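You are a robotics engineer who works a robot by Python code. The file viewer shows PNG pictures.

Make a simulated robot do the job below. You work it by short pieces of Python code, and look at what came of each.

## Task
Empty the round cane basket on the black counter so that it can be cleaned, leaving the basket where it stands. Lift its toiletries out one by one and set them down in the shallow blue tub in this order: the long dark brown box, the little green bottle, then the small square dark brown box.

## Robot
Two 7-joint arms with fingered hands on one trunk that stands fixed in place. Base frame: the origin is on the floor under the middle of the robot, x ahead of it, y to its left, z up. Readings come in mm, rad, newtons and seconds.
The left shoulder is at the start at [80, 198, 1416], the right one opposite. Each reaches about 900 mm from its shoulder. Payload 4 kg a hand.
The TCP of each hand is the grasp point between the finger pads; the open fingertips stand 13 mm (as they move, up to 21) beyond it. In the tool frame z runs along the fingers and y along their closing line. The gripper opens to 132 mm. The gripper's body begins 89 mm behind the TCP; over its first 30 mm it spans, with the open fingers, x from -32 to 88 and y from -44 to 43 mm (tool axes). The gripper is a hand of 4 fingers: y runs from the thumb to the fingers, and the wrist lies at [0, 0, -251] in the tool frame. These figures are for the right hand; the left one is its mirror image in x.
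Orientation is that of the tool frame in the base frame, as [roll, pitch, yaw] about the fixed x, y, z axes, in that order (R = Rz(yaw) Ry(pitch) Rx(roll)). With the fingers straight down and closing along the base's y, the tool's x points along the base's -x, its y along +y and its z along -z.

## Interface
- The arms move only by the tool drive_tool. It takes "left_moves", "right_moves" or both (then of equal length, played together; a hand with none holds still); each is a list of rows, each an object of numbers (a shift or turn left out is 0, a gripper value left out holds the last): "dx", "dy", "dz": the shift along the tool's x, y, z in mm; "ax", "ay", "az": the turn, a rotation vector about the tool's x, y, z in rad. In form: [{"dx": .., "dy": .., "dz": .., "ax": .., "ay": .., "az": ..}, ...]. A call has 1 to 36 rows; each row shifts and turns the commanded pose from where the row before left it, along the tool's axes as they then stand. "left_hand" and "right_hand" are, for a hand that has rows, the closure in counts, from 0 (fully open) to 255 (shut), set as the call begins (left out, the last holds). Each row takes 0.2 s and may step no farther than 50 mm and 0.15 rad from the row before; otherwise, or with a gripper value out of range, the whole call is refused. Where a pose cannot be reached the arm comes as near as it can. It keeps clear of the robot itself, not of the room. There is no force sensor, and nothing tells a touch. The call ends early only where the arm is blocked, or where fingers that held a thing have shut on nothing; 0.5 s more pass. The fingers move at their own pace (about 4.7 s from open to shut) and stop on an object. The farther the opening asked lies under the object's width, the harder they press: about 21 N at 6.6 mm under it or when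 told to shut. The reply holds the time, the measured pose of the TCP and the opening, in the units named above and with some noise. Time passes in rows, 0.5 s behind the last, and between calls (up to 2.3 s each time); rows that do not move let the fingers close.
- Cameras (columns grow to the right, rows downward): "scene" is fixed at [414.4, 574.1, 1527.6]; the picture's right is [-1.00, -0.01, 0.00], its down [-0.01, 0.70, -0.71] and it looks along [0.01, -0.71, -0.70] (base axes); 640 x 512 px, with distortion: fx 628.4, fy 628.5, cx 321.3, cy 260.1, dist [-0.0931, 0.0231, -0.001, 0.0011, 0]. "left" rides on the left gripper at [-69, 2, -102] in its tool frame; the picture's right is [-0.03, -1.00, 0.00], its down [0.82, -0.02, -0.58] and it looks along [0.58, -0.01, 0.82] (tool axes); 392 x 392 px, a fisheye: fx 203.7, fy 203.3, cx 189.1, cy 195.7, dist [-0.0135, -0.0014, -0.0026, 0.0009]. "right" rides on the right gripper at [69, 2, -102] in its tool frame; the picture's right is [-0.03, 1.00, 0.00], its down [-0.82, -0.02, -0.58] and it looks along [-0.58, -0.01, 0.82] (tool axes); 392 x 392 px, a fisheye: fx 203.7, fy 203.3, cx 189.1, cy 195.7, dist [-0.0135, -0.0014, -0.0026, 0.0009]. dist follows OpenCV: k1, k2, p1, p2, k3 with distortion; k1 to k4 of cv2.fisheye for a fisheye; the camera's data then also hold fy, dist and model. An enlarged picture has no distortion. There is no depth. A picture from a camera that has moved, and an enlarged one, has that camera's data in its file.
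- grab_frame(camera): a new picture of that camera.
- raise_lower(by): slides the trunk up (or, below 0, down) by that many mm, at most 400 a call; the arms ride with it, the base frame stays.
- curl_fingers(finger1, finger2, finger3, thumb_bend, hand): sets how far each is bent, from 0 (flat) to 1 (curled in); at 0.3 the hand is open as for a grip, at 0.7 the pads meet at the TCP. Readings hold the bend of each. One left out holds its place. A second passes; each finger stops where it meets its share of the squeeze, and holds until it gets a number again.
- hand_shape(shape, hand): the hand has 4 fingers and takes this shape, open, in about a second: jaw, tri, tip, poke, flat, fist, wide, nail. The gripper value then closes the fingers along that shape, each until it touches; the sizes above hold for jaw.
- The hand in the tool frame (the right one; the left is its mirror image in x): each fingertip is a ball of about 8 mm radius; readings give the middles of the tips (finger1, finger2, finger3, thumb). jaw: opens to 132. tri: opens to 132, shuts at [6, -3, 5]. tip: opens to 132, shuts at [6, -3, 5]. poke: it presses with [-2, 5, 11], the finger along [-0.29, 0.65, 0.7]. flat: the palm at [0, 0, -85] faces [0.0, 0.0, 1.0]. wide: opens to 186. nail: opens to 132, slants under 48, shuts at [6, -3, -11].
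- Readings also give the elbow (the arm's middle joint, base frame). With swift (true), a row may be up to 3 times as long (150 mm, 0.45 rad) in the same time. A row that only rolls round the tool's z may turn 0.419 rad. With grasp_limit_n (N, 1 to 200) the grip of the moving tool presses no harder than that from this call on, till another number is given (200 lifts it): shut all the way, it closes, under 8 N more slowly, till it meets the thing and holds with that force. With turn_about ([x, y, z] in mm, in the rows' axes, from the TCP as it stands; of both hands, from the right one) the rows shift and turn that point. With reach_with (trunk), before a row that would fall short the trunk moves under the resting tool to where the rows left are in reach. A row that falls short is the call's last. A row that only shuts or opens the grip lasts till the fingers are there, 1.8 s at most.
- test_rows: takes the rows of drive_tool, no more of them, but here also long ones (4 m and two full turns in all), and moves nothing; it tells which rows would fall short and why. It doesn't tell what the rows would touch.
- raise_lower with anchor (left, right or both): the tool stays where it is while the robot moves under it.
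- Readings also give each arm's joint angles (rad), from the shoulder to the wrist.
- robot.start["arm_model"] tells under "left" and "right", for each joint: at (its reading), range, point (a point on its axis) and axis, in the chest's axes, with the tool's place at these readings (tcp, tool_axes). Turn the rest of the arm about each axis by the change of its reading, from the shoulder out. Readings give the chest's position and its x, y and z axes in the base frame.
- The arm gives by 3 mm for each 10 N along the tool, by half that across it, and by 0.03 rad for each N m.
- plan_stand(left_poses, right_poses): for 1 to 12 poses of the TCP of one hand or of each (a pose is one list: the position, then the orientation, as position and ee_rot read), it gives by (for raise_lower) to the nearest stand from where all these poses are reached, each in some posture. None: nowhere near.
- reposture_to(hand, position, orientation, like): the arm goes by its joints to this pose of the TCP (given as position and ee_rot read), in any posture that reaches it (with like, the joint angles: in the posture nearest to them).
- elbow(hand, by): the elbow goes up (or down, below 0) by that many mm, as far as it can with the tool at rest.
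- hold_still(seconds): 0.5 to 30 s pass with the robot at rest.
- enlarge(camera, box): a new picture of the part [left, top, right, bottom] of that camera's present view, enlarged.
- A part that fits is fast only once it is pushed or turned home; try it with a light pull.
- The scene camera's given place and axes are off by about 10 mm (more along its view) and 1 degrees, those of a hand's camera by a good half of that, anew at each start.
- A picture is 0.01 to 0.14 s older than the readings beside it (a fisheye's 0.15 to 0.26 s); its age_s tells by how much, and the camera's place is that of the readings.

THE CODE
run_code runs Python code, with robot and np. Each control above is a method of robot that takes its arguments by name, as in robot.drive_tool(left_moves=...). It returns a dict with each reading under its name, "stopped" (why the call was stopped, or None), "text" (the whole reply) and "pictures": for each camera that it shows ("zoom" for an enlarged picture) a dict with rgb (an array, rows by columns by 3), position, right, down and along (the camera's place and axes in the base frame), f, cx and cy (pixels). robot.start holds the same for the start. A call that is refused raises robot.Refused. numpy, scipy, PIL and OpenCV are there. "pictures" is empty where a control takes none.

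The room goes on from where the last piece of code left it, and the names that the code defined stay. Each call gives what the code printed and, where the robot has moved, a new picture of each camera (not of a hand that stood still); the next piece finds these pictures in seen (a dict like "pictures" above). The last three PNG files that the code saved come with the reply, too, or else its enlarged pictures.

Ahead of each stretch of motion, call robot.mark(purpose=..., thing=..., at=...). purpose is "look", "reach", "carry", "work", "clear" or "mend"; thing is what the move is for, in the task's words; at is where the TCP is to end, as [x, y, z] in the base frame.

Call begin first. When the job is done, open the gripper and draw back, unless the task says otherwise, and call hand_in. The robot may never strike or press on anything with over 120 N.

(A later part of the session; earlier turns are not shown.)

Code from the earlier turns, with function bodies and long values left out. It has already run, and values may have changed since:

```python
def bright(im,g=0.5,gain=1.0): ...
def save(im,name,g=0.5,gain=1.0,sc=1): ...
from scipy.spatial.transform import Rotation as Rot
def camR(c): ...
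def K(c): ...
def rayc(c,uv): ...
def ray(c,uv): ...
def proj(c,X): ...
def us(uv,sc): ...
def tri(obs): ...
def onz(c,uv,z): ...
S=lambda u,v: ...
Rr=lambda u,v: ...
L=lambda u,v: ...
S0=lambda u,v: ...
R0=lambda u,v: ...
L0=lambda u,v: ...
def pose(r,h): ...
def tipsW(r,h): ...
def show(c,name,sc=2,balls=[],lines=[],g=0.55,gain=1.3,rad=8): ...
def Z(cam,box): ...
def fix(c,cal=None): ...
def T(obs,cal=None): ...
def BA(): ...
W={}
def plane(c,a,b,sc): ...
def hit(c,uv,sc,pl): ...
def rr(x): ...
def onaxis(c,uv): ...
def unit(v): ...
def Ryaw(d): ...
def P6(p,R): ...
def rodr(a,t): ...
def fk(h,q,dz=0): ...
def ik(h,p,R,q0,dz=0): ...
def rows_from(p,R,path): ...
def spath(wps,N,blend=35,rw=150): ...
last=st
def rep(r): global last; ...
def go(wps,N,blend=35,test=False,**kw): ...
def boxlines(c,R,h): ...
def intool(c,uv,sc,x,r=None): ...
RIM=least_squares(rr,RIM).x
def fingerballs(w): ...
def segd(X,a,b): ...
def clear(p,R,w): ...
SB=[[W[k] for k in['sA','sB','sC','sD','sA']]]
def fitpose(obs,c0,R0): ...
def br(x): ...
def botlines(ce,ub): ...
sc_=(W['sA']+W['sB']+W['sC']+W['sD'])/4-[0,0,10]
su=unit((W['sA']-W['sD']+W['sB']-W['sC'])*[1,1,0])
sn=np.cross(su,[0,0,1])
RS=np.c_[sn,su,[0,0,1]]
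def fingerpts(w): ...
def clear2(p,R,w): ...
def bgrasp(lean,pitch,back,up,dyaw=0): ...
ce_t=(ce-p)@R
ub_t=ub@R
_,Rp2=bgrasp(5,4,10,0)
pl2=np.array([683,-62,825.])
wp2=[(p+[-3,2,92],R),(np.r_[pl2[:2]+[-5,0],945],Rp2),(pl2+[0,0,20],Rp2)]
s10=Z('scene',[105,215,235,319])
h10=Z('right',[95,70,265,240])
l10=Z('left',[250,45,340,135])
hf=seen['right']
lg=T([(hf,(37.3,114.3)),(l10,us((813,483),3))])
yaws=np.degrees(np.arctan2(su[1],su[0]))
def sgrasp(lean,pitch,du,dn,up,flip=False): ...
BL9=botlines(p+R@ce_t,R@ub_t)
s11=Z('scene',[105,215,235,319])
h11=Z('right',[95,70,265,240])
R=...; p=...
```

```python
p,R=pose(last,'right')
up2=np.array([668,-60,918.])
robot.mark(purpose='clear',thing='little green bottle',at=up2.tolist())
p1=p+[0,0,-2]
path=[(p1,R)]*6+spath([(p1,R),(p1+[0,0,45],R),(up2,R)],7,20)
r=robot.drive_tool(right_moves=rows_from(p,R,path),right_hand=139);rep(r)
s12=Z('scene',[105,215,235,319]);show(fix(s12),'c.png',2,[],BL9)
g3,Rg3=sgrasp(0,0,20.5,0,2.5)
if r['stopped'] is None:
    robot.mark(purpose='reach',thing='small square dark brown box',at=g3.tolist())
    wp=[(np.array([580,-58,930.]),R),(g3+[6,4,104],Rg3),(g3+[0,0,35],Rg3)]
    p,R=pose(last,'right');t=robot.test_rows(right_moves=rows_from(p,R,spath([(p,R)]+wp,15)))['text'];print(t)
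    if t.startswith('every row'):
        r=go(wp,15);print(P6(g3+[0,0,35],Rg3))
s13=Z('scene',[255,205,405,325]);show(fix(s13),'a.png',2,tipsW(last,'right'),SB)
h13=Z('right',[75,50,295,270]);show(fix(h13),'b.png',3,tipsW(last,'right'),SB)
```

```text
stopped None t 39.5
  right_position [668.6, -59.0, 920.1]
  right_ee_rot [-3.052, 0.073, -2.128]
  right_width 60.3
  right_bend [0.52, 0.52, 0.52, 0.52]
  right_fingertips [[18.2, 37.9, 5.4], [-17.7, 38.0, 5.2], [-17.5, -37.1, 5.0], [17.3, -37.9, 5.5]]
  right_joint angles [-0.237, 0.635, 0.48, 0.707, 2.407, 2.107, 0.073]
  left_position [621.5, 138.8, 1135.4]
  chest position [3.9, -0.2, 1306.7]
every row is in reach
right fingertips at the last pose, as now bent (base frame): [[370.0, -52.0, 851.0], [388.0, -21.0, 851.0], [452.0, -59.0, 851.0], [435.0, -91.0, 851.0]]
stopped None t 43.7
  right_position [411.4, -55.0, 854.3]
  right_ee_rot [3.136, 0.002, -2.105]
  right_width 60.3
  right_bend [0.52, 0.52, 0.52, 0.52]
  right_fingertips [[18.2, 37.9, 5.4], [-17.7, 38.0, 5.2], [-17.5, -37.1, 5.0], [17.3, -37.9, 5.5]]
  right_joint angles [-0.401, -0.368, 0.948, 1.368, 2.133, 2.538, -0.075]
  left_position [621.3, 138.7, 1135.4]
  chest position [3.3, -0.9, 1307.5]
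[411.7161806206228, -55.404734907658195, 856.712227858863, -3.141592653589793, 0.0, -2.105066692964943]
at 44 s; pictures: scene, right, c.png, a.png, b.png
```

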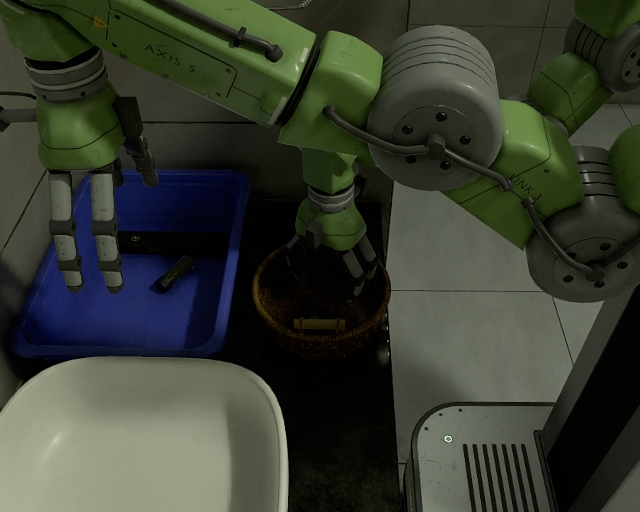

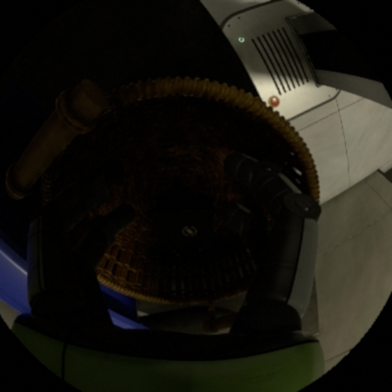

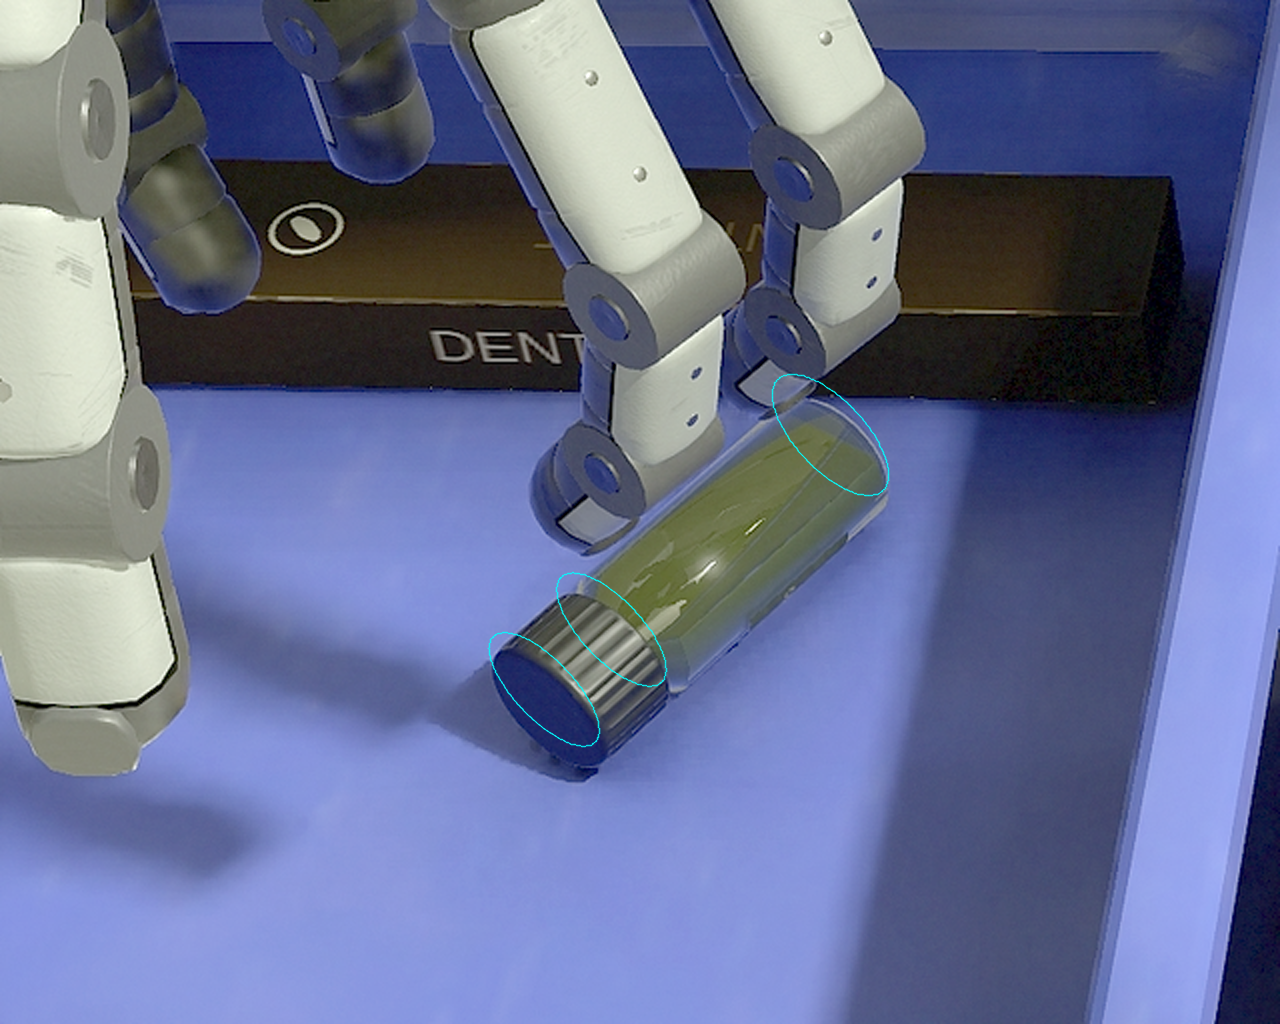

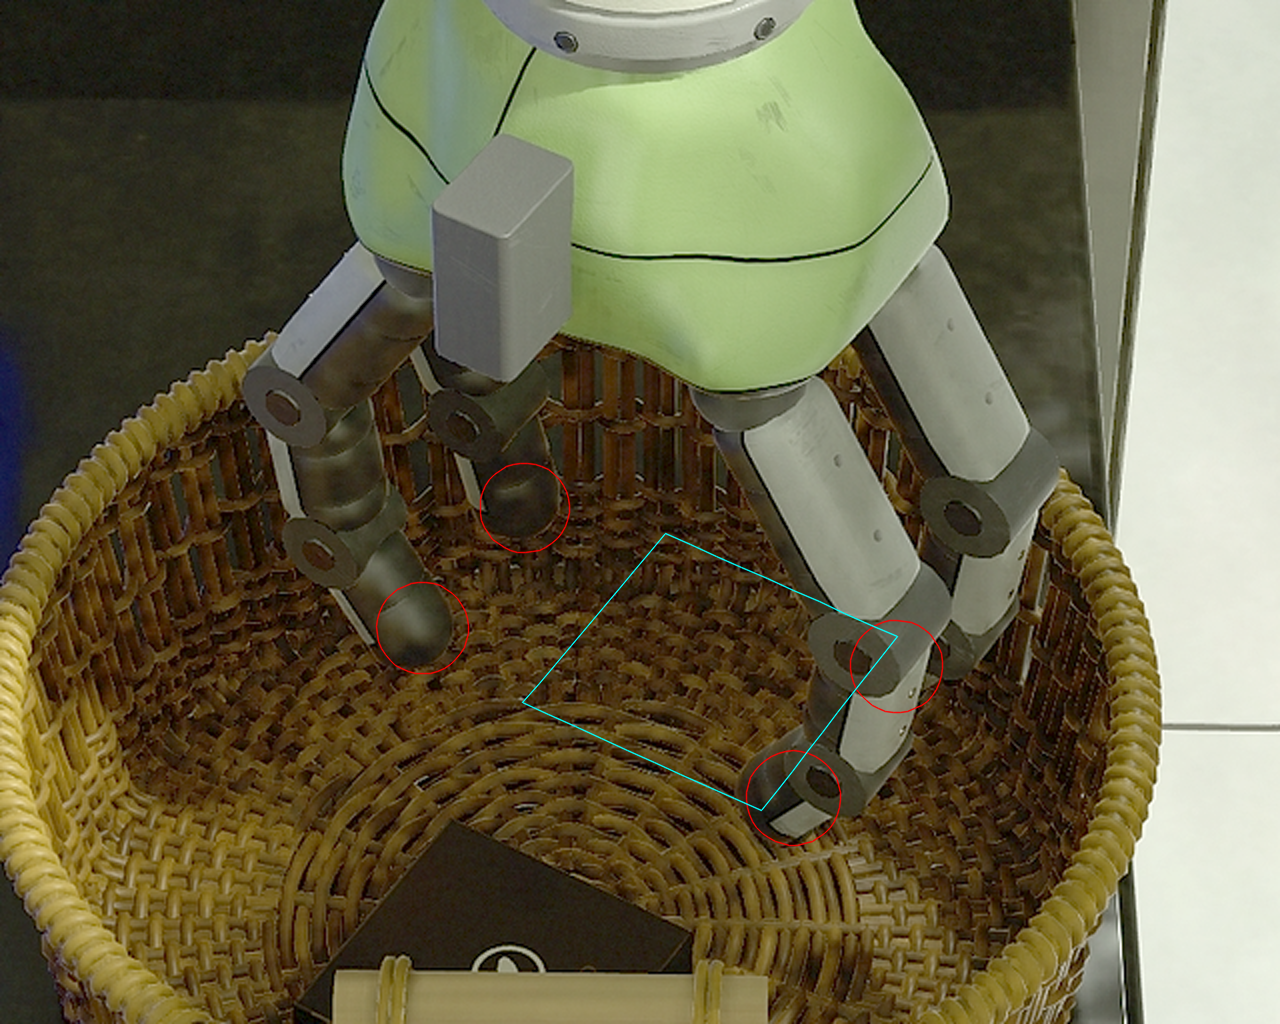

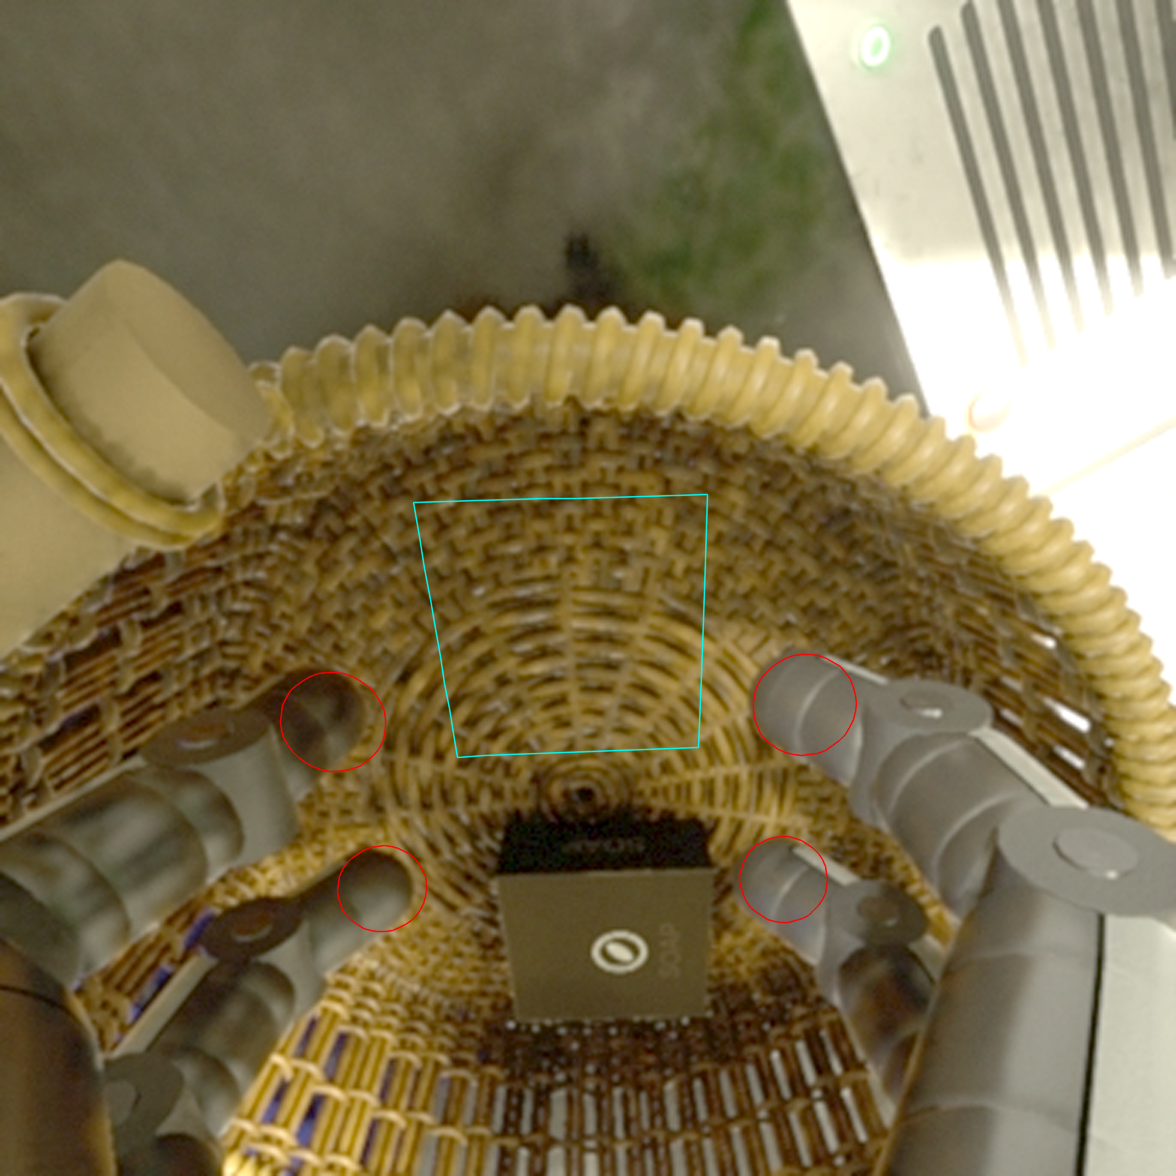

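```python
r13=last
s14=Z('scene',[240,210,400,370]);show(fix(s14),'a.png',2,[W['hL_near'],W['hL_far'],W['hR_near']],[],rad=2)
h14=Z('right',[140,180,240,280]);show(fix(h14),'b.png',3,[W['hole']],[],rad=2)
l14=Z('left',[218,142,288,212]);show(fix(l14),'c.png',3,[W['hole']],[],rad=2)
```

```text
at 44 s; pictures: a.png, b.png, c.png
```

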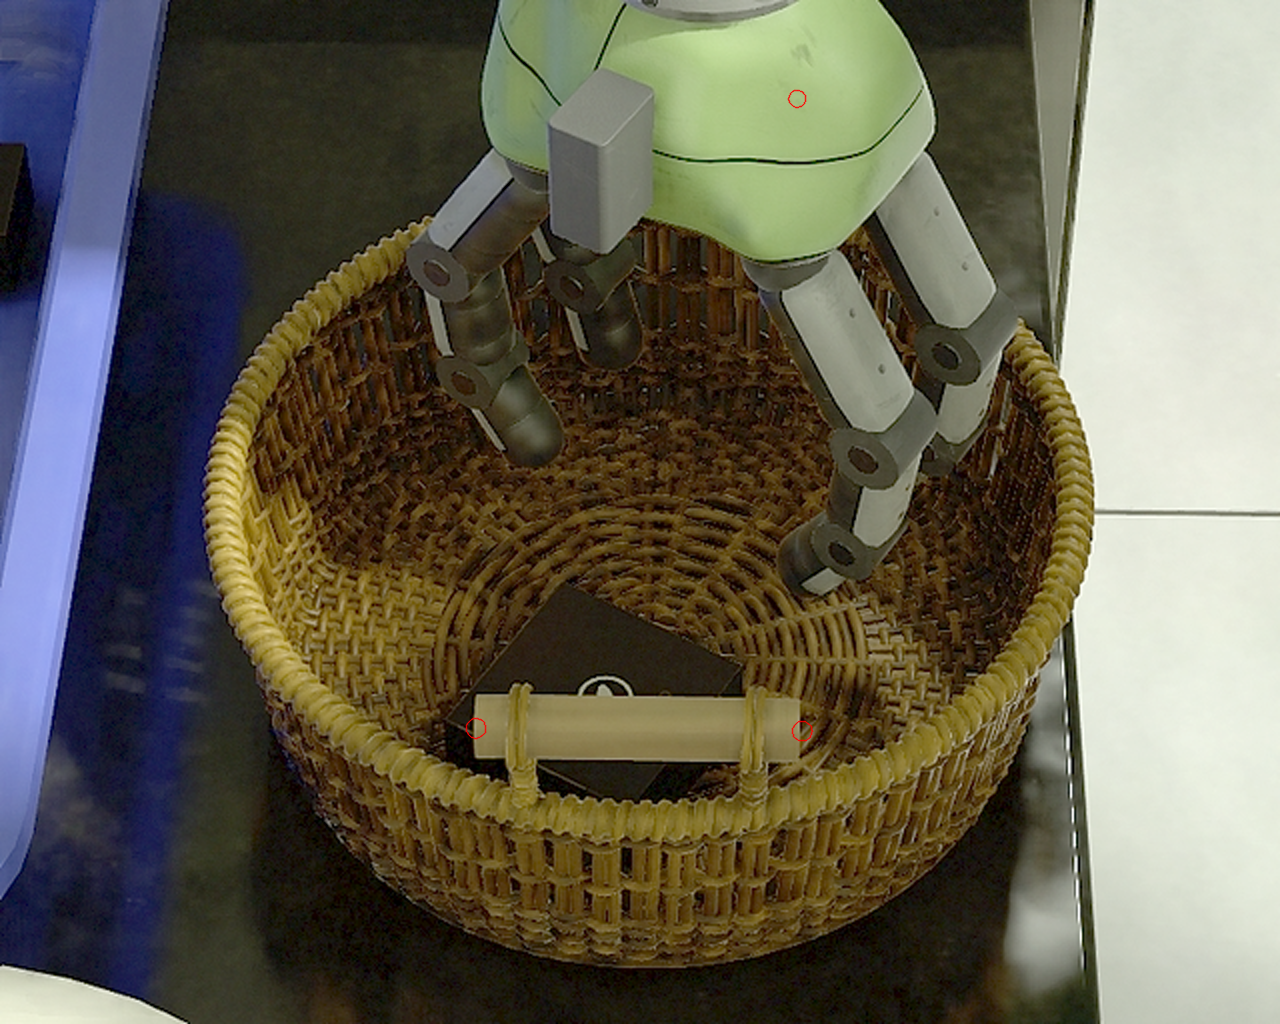

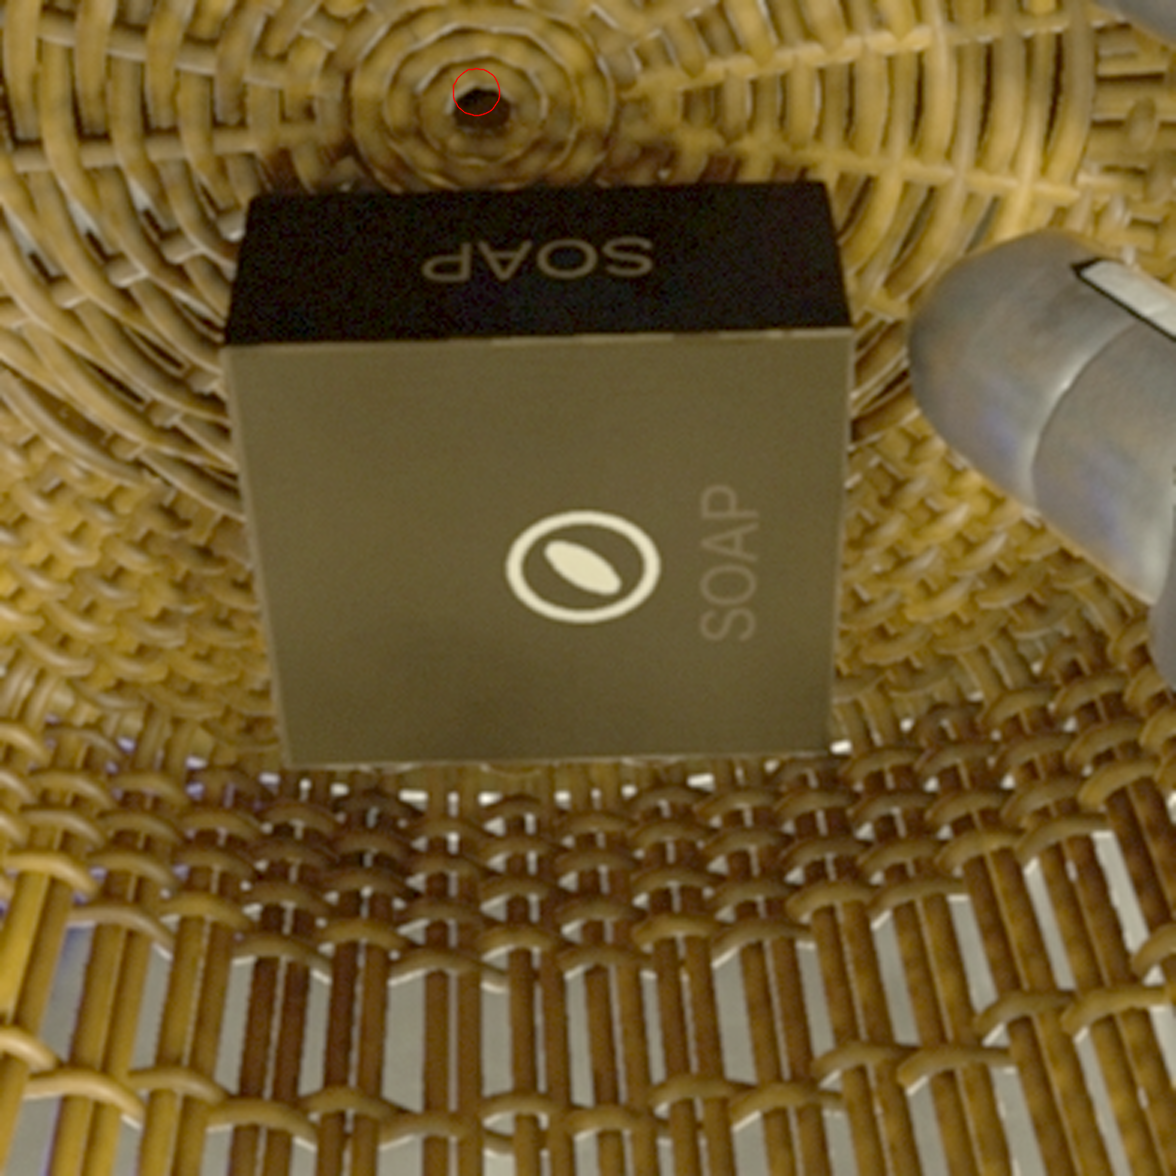

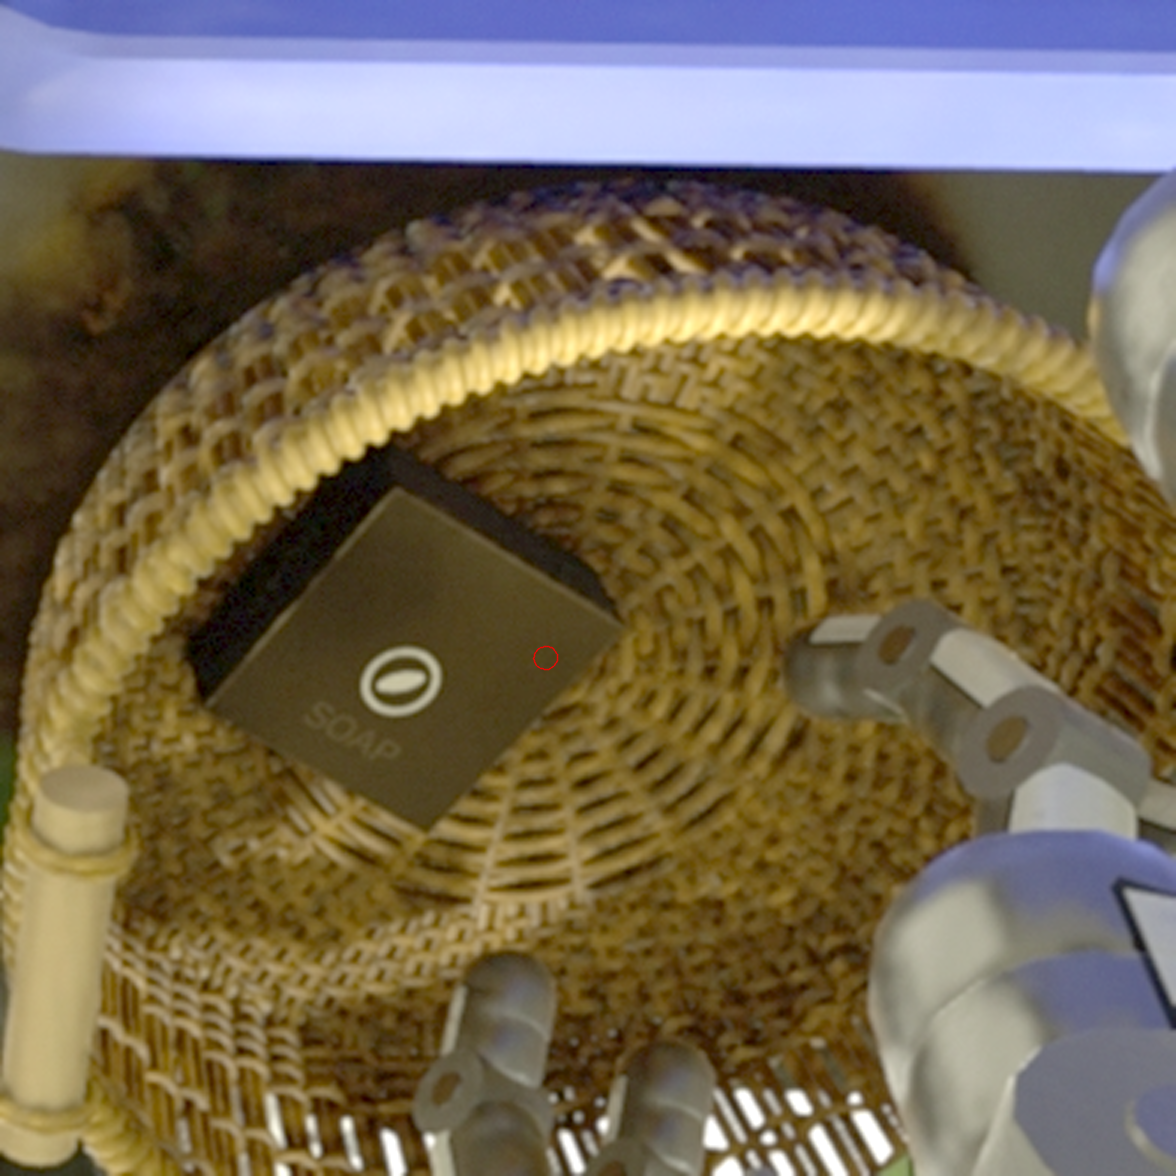

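```python
H=lambda u,v:(h14,us((u,v),3));L2=lambda u,v:(l14,us((u,v),3));S2=lambda u,v:(s13,us((u,v),2))
o2={'sA':[H(289,765),L2(398,488),S2(297,1003)],'sB':[H(831,752),L2(208,702)],'sC':[H(851,329),L2(424,831),S2(692,933)],'sD':[H(225,347),L2(622,623),S2(453,820)]}
old=sc_.copy()
for k,o in o2.items(): W[k],e=T(o);print(k,W[k],e)
SB=[[W[k] for k in['sA','sB','sC','sD','sA']]]
sc_=(W['sA']+W['sB']+W['sC']+W['sD'])/4-[0,0,10]
su=unit((W['sA']-W['sD']+W['sB']-W['sC'])*[1,1,0]);sn=np.cross(su,[0,0,1]);RS=np.c_[sn,su,[0,0,1]];yaws=np.degrees(np.arctan2(su[1],su[0]));print(sc_,yaws,sc_-old)
print('centre rel soap',(np.r_[RIM[:2],814]-sc_)@RS)
for lean in(0,-3):
  for pitch in(0,5):
    for du in (0,-2,-20):
      p,R=sgrasp(lean,pitch,du,0,2.5);c=clear2(p,R,60);print(lean,pitch,du,{k:v.round().tolist() for k,v in c.items()})
```

```text
sA [471.788   7.07  825.384] [0.402 0.698 0.667]
sB [430.386  32.574 824.51 ] [0.505 0.505]
sC [404.813  -9.84  824.595] [0.261 0.921 0.887]
sD [446.978 -34.888 824.656] [0.43  0.892 0.853]
[438.491  -1.271 814.786] 59.155998857835876 [37.214 71.777  0.574]
centre rel soap [  5.064 -32.242  -0.786]
0 0 0 {'f1': [19.0, 39.0, 5.0, 6.0], 'f2': [1.0, 9.0, 5.0, 6.0], 'f3': [8.0, 54.0, 5.0, 6.0], 'th': [28.0, 68.0, 5.0, 6.0], 'cam': [74.0, 55.0, 111.0, 121.0]}
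0 0 -2 {'f1': [19.0, 40.0, 5.0, 6.0], 'f2': [2.0, 11.0, 5.0, 6.0], 'f3': [9.0, 55.0, 5.0, 6.0], 'th': [29.0, 66.0, 5.0, 6.0], 'cam': [73.0, 54.0, 112.0, 121.0]}
0 0 -20 {'f1': [21.0, 57.0, 11.0, 6.0], 'f2': [12.0, 25.0, 5.0, 6.0], 'f3': [21.0, 69.0, 5.0, 6.0], 'th': [31.0, 50.0, 11.0, 6.0], 'cam': [64.0, 41.0, 121.0, 121.0]}
0 5 0 {'f1': [20.0, 44.0, 5.0, 4.0], 'f2': [3.0, 14.0, 5.0, 7.0], 'f3': [10.0, 60.0, 5.0, 7.0], 'th': [30.0, 64.0, 5.0, 4.0], 'cam': [63.0, 45.0, 109.0, 114.0]}
0 5 -2 {'f1': [21.0, 45.0, 5.0, 4.0], 'f2': [5.0, 15.0, 5.0, 7.0], 'f3': [12.0, 61.0, 5.0, 7.0], 'th': [30.0, 62.0, 5.0, 4.0], 'cam': [62.0, 44.0, 110.0, 114.0]}
0 5 -20 {'f1': [20.0, 62.0, 11.0, 4.0], 'f2': [15.0, 28.0, 5.0, 7.0], 'f3': [23.0, 76.0, 5.0, 7.0], 'th': [29.0, 46.0, 11.0, 4.0], 'cam': [54.0, 30.0, 121.0, 114.0]}
-3 0 0 {'f1': [22.0, 38.0, 5.0, 8.0], 'f2': [3.0, 11.0, 5.0, 8.0], 'f3': [6.0, 57.0, 5.0, 4.0], 'th': [25.0, 68.0, 5.0, 4.0], 'cam': [75.0, 52.0, 110.0, 120.0]}
-3 0 -2 {'f1': [22.0, 40.0, 5.0, 8.0], 'f2': [4.0, 12.0, 5.0, 8.0], 'f3': [7.0, 58.0, 5.0, 4.0], 'th': [26.0, 66.0, 5.0, 4.0], 'cam': [74.0, 51.0, 111.0, 120.0]}
-3 0 -20 {'f1': [24.0, 57.0, 11.0, 8.0], 'f2': [15.0, 25.0, 5.0, 8.0], 'f3': [18.0, 71.0, 5.0, 4.0], 'th': [28.0, 50.0, 11.0, 4.0], 'cam': [64.0, 38.0, 120.0, 120.0]}
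-3 5 0 {'f1': [23.0, 43.0, 5.0, 6.0], 'f2': [4.0, 13.0, 5.0, 9.0], 'f3': [9.0, 63.0, 5.0, 5.0], 'th': [27.0, 63.0, 5.0, 2.0], 'cam': [64.0, 42.0, 109.0, 113.0]}
-3 5 -2 {'f1': [24.0, 45.0, 5.0, 6.0], 'f2': [6.0, 15.0, 5.0, 9.0], 'f3': [10.0, 64.0, 5.0, 5.0], 'th': [28.0, 62.0, 5.0, 2.0], 'cam': [63.0, 41.0, 110.0, 113.0]}
-3 5 -20 {'f1': [23.0, 62.0, 11.0, 6.0], 'f2': [17.0, 28.0, 5.0, 9.0], 'f3': [21.0, 78.0, 5.0, 5.0], 'th': [27.0, 46.0, 11.0, 2.0], 'cam': [54.0, 28.0, 120.0, 113.0]}
at 44 s; pictures: none, as the robot has not moved
```

```python
g3,Rg3=sgrasp(-1.5,4,-1.5,0,2.2)
robot.mark(purpose='reach',thing='small square dark brown box',at=g3.tolist())
r=go([(g3-4*su+[0,0,28],Rg3),(g3,Rg3)],11,blend=20,right_hand=139);print(P6(g3,Rg3))
print((tipsW(last,'right')-sc_)@RS)
s15=Z('scene',[240,230,400,358]);show(fix(s15),'a.png',2,tipsW(last,'right'),SB)
h15=Z('right',[85,85,285,285]);show(fix(h15),'b.png',3,tipsW(last,'right'),SB)
l15=Z('left',[218,142,288,212]);show(fix(l15),'c.png',3,tipsW(last,'right'),SB)
```

```text
stopped None t 46.1
  right_position [439.8, -3.8, 824.0]
  right_ee_rot [3.122, 0.069, -2.114]
  right_width 60.3
  right_bend [0.52, 0.52, 0.52, 0.52]
  right_fingertips [[18.2, 37.9, 5.4], [-17.7, 38.0, 5.2], [-17.5, -37.1, 5.0], [17.3, -37.9, 5.5]]
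  right_joint angles [-0.466, -0.161, 0.71, 1.333, 2.344, 2.32, 0.171]
  left_position [621.4, 138.8, 1135.4]
  chest position [3.6, -0.7, 1307.5]
[437.65545834004905, -2.925174564904691, 821.9724422476478, 3.1153488153813225, 0.06978920792785437, -2.1109561697117307]
[[-35.665 -19.151   3.313]
 [-35.586  16.65    5.99 ]
 [ 39.502  16.172   4.708]
 [ 40.123 -18.513   1.794]]
at 46 s; pictures: scene, right, a.png, b.png, c.png
```

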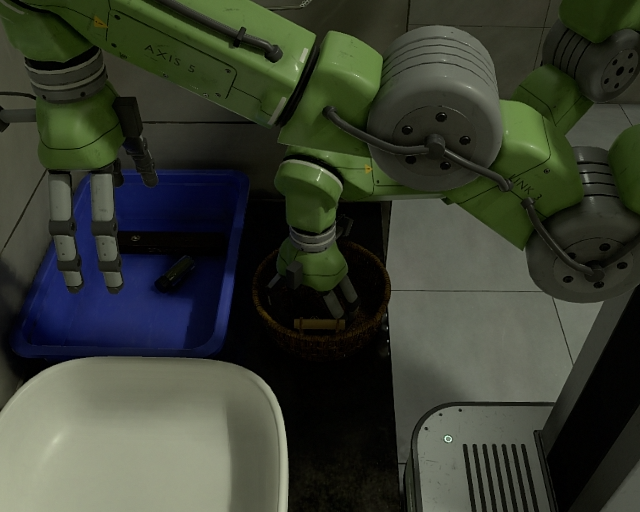

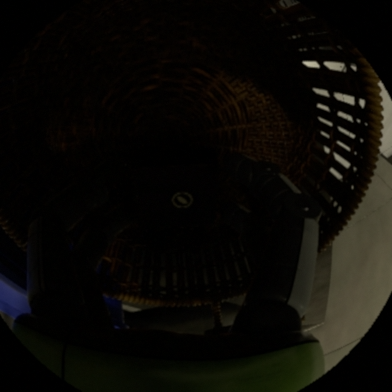

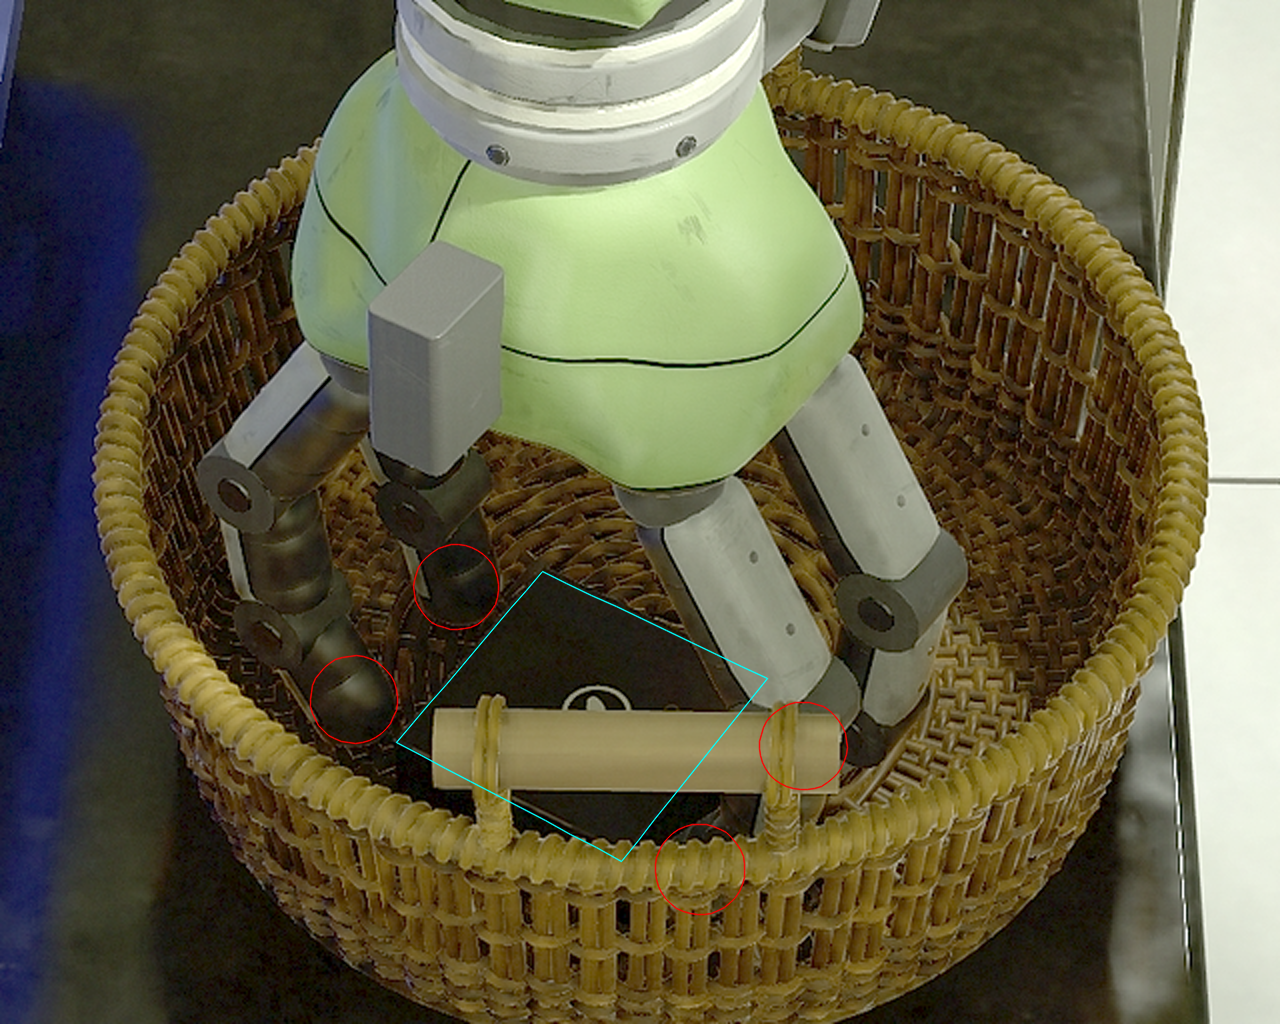

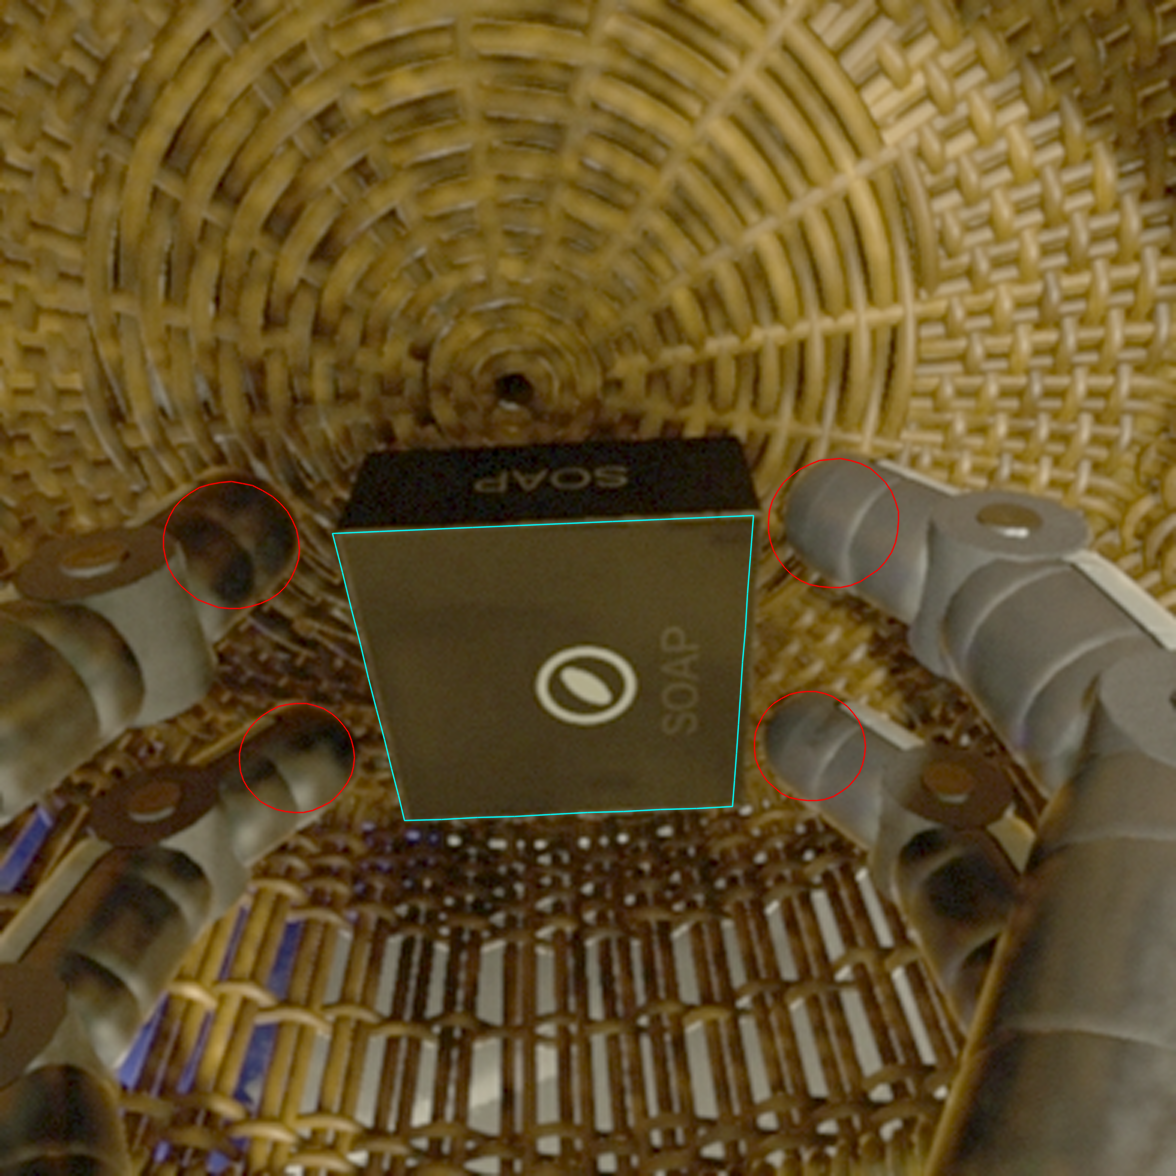

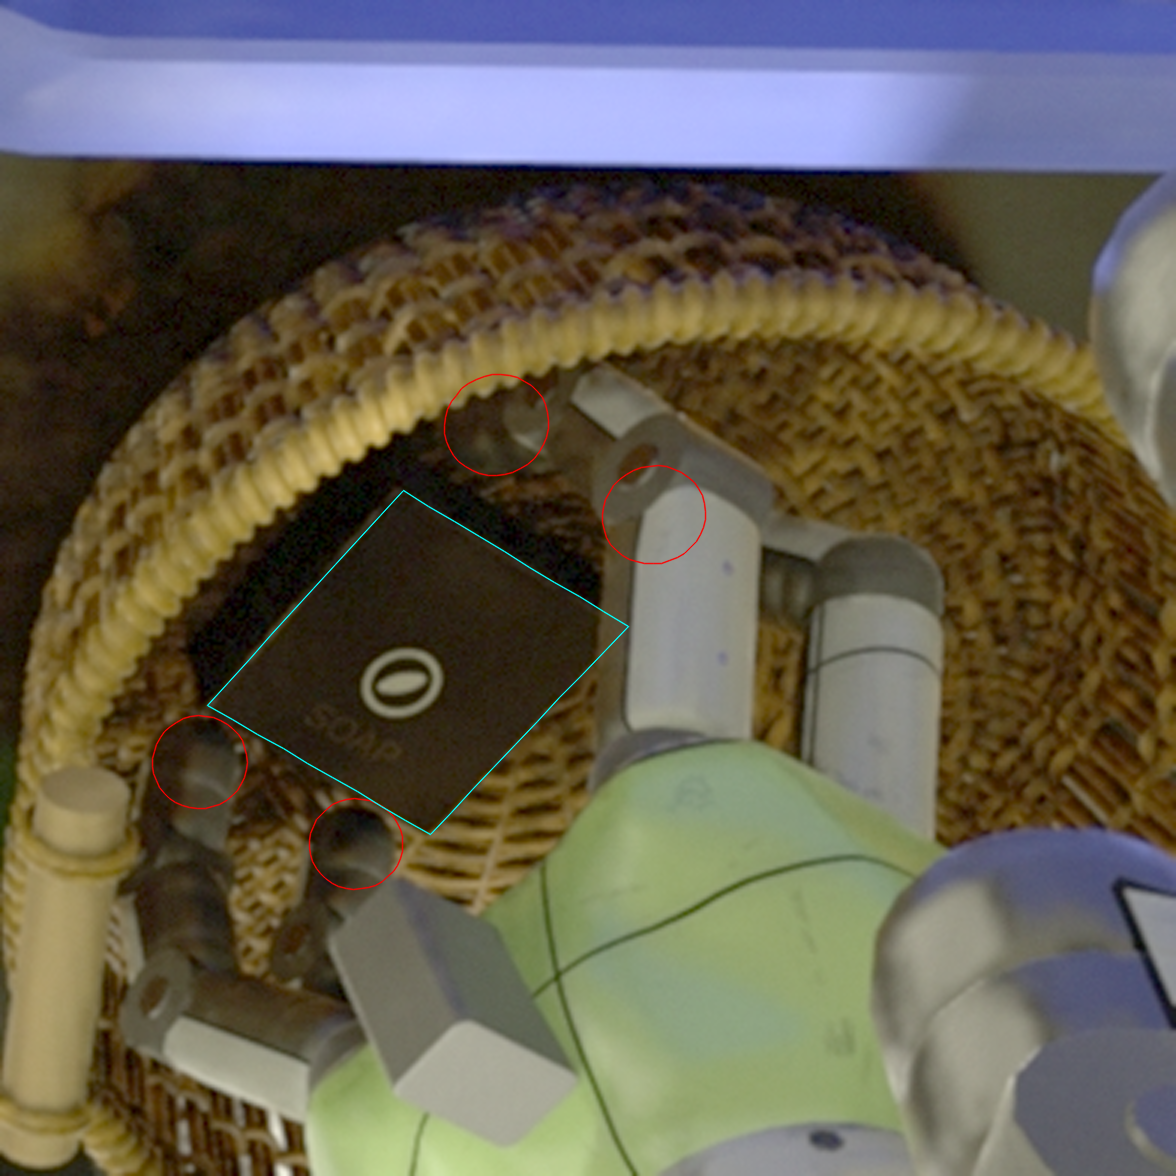

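```python
r=robot.drive_tool(right_moves=[{'dz':2.0},{},{},{}],right_hand=255,grasp_limit_n=12);rep(r)
print((tipsW(last,'right')-sc_)@RS)
h16=Z('right',[85,85,285,285]);show(fix(h16),'b.png',3,tipsW(last,'right'),SB)
s16=Z('scene',[105,215,235,319]);show(fix(s16),'c.png',2,[],BL9)
p,R=pose(last,'right');sc_t=(sc_-p)@R;RS_t=R.T@RS;zg3=p[2]
pl3=np.array([662,5,zg3+1.5])
wp3=[(p+[-3,-8,115],R),(np.r_[pl3[:2]+[-3,-8],935],R),(pl3,R)]
go(wp3,20,test=True)
B=np.concatenate(fingerpts(64));X=pl3+B[:,:3]@R.T;print((X-B[:,3:]).min(0),(X+B[:,3:]).max(0))
```

```text
stopped None t 47.3
  right_position [437.6, -2.3, 821.4]
  right_ee_rot [3.122, 0.069, -2.114]
  right_width 45.2
  right_bend [0.57, 0.57, 0.57, 0.56]
  right_fingertips [[17.2, 30.2, 4.7], [-17.7, 30.1, 4.8], [-18.0, -30.4, 5.1], [18.2, -30.7, 5.3]]
  right_joint angles [-0.468, -0.159, 0.705, 1.332, 2.349, 2.311, 0.176]
  left_position [621.5, 138.8, 1135.4]
  chest position [3.7, -0.7, 1307.5]
[[-30.606 -18.069   1.33 ]
 [-30.338  16.755   3.635]
 [ 30.146  16.861   2.174]
 [ 30.266 -19.239  -0.528]]
every row is in reach
right fingertips at the last pose, as now bent (base frame): [[627.0, 5.0, 817.0], [646.0, 36.0, 819.0], [697.0, 5.0, 818.0], [679.0, -26.0, 815.0]]
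[590.881 -55.708 807.89 ] [731.372  59.303 925.574]
at 47 s; pictures: scene, right, b.png, c.png
```

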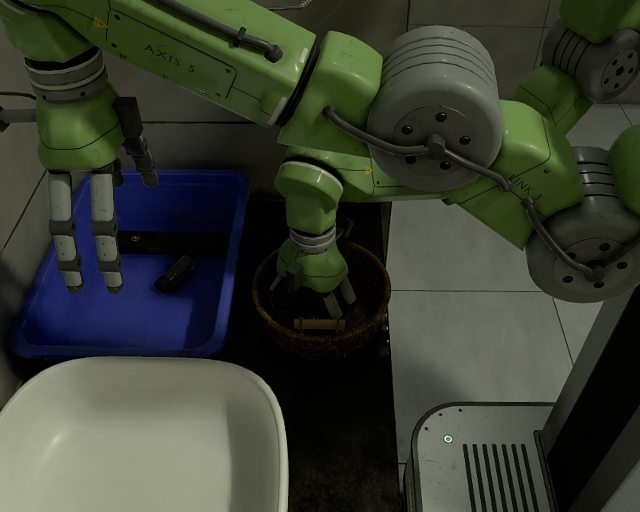

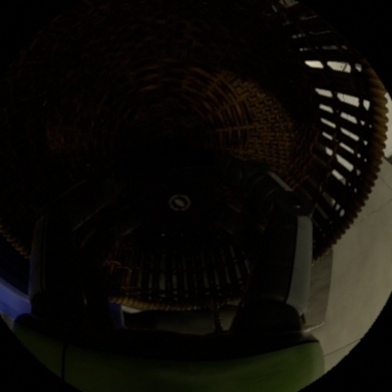

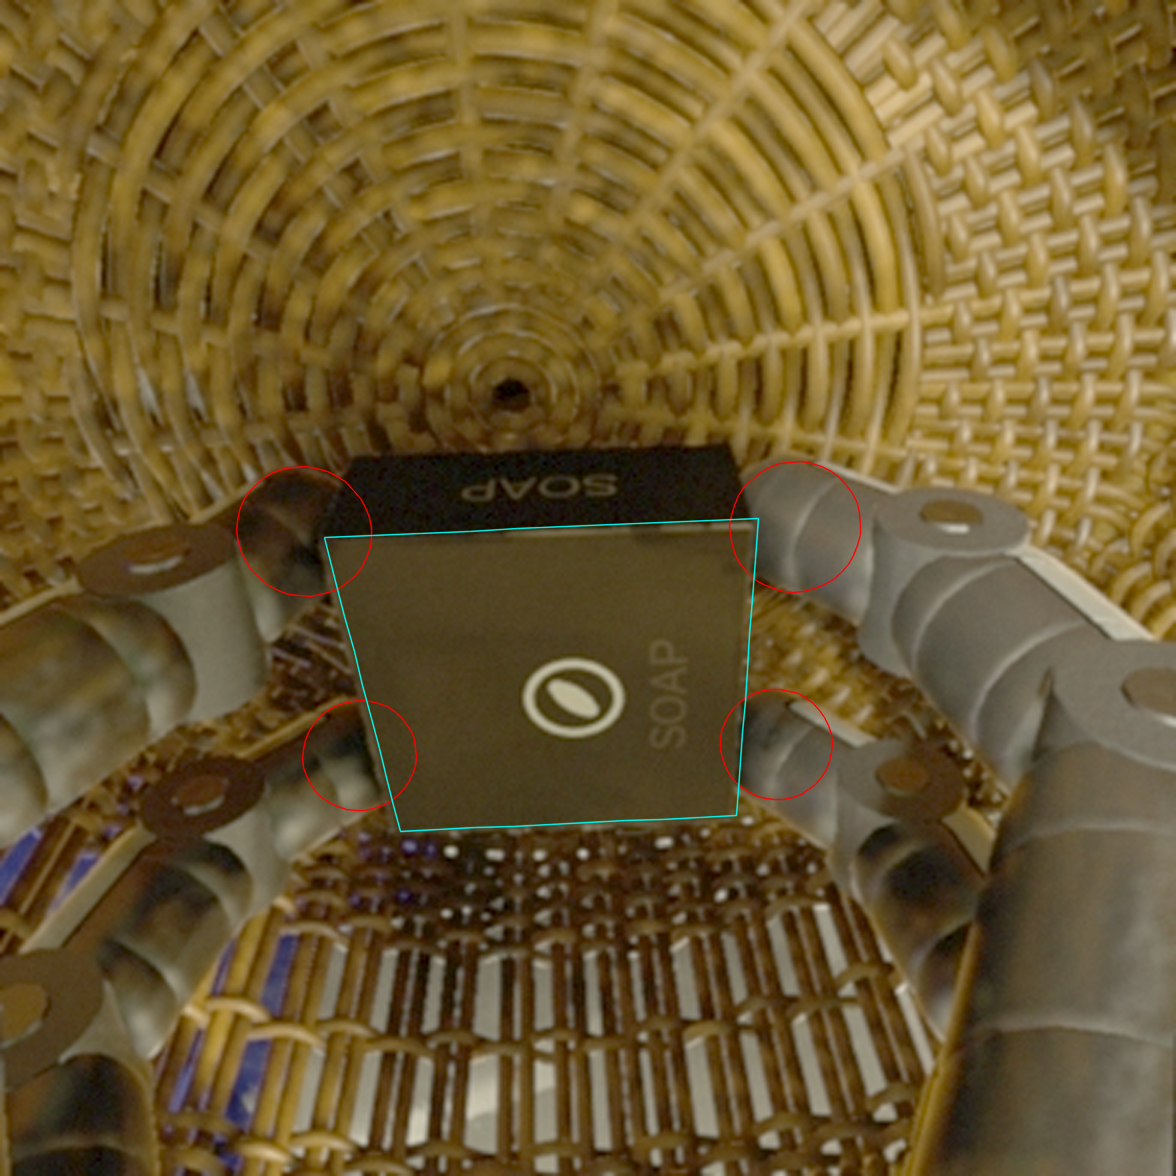

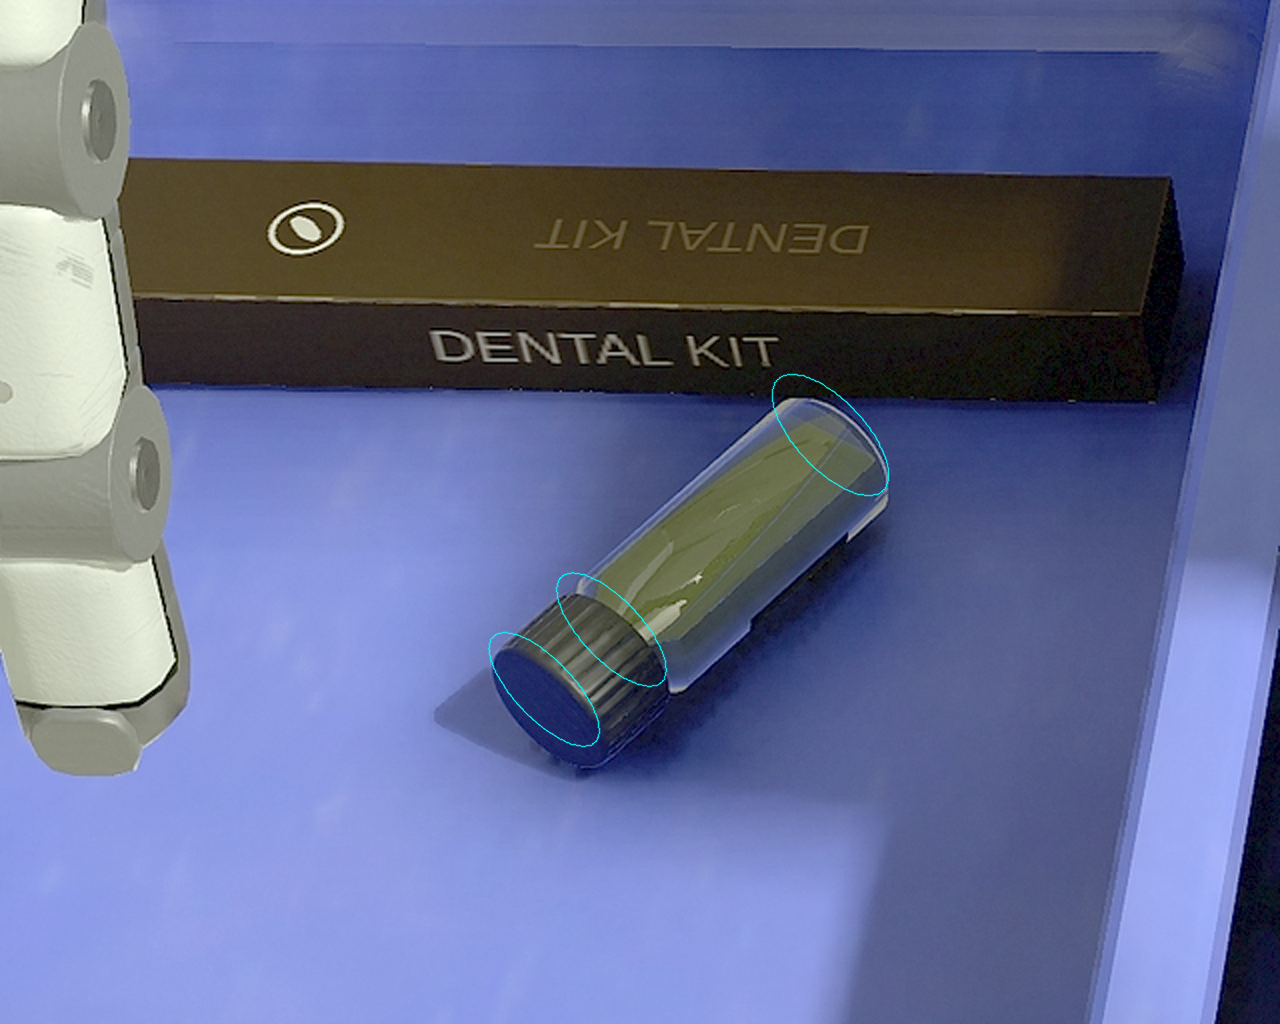

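```python
p,R=pose(last,'right')
pl3=np.array([660,5,zg3+1.0])
wp3=[(p+[-3,-8,113],R),(np.array([657,-10,930.]),R),(pl3+[0,0,30],R),(pl3,R)]
robot.mark(purpose='carry',thing='small square dark brown box',at=pl3.tolist())
r=go(wp3,25);print(pl3)
p,R=pose(last,'right');SB3=boxlines(p+R@sc_t,R@RS_t,np.array([24.6,24.6,10]))
s17=Z('scene',[95,250,225,354]);show(fix(s17),'a.png',2,tipsW(last,'right'),SB3)
h17=Z('right',[85,85,285,285]);show(fix(h17),'b.png',3,[],[])
l17=Z('left',[225,45,315,135]);show(fix(l17),'c.png',3,tipsW(last,'right'),SB3)
```

```text
stopped None t 53.5
  right_position [661.6, 3.3, 821.9]
  right_ee_rot [3.118, 0.068, -2.116]
  right_width 45.1
  right_bend [0.57, 0.57, 0.57, 0.56]
  right_fingertips [[17.2, 30.2, 4.7], [-17.7, 30.1, 4.8], [-18.0, -30.4, 5.1], [18.2, -30.7, 5.3]]
  right_joint angles [-0.311, 1.075, -0.087, 0.408, 2.719, 1.62, 0.358]
  left_position [621.6, 138.9, 1135.4]
  chest position [5.2, -0.2, 1305.6]
[660.    5.  822.4]
at 54 s; pictures: scene, right, a.png, b.png, c.png
```

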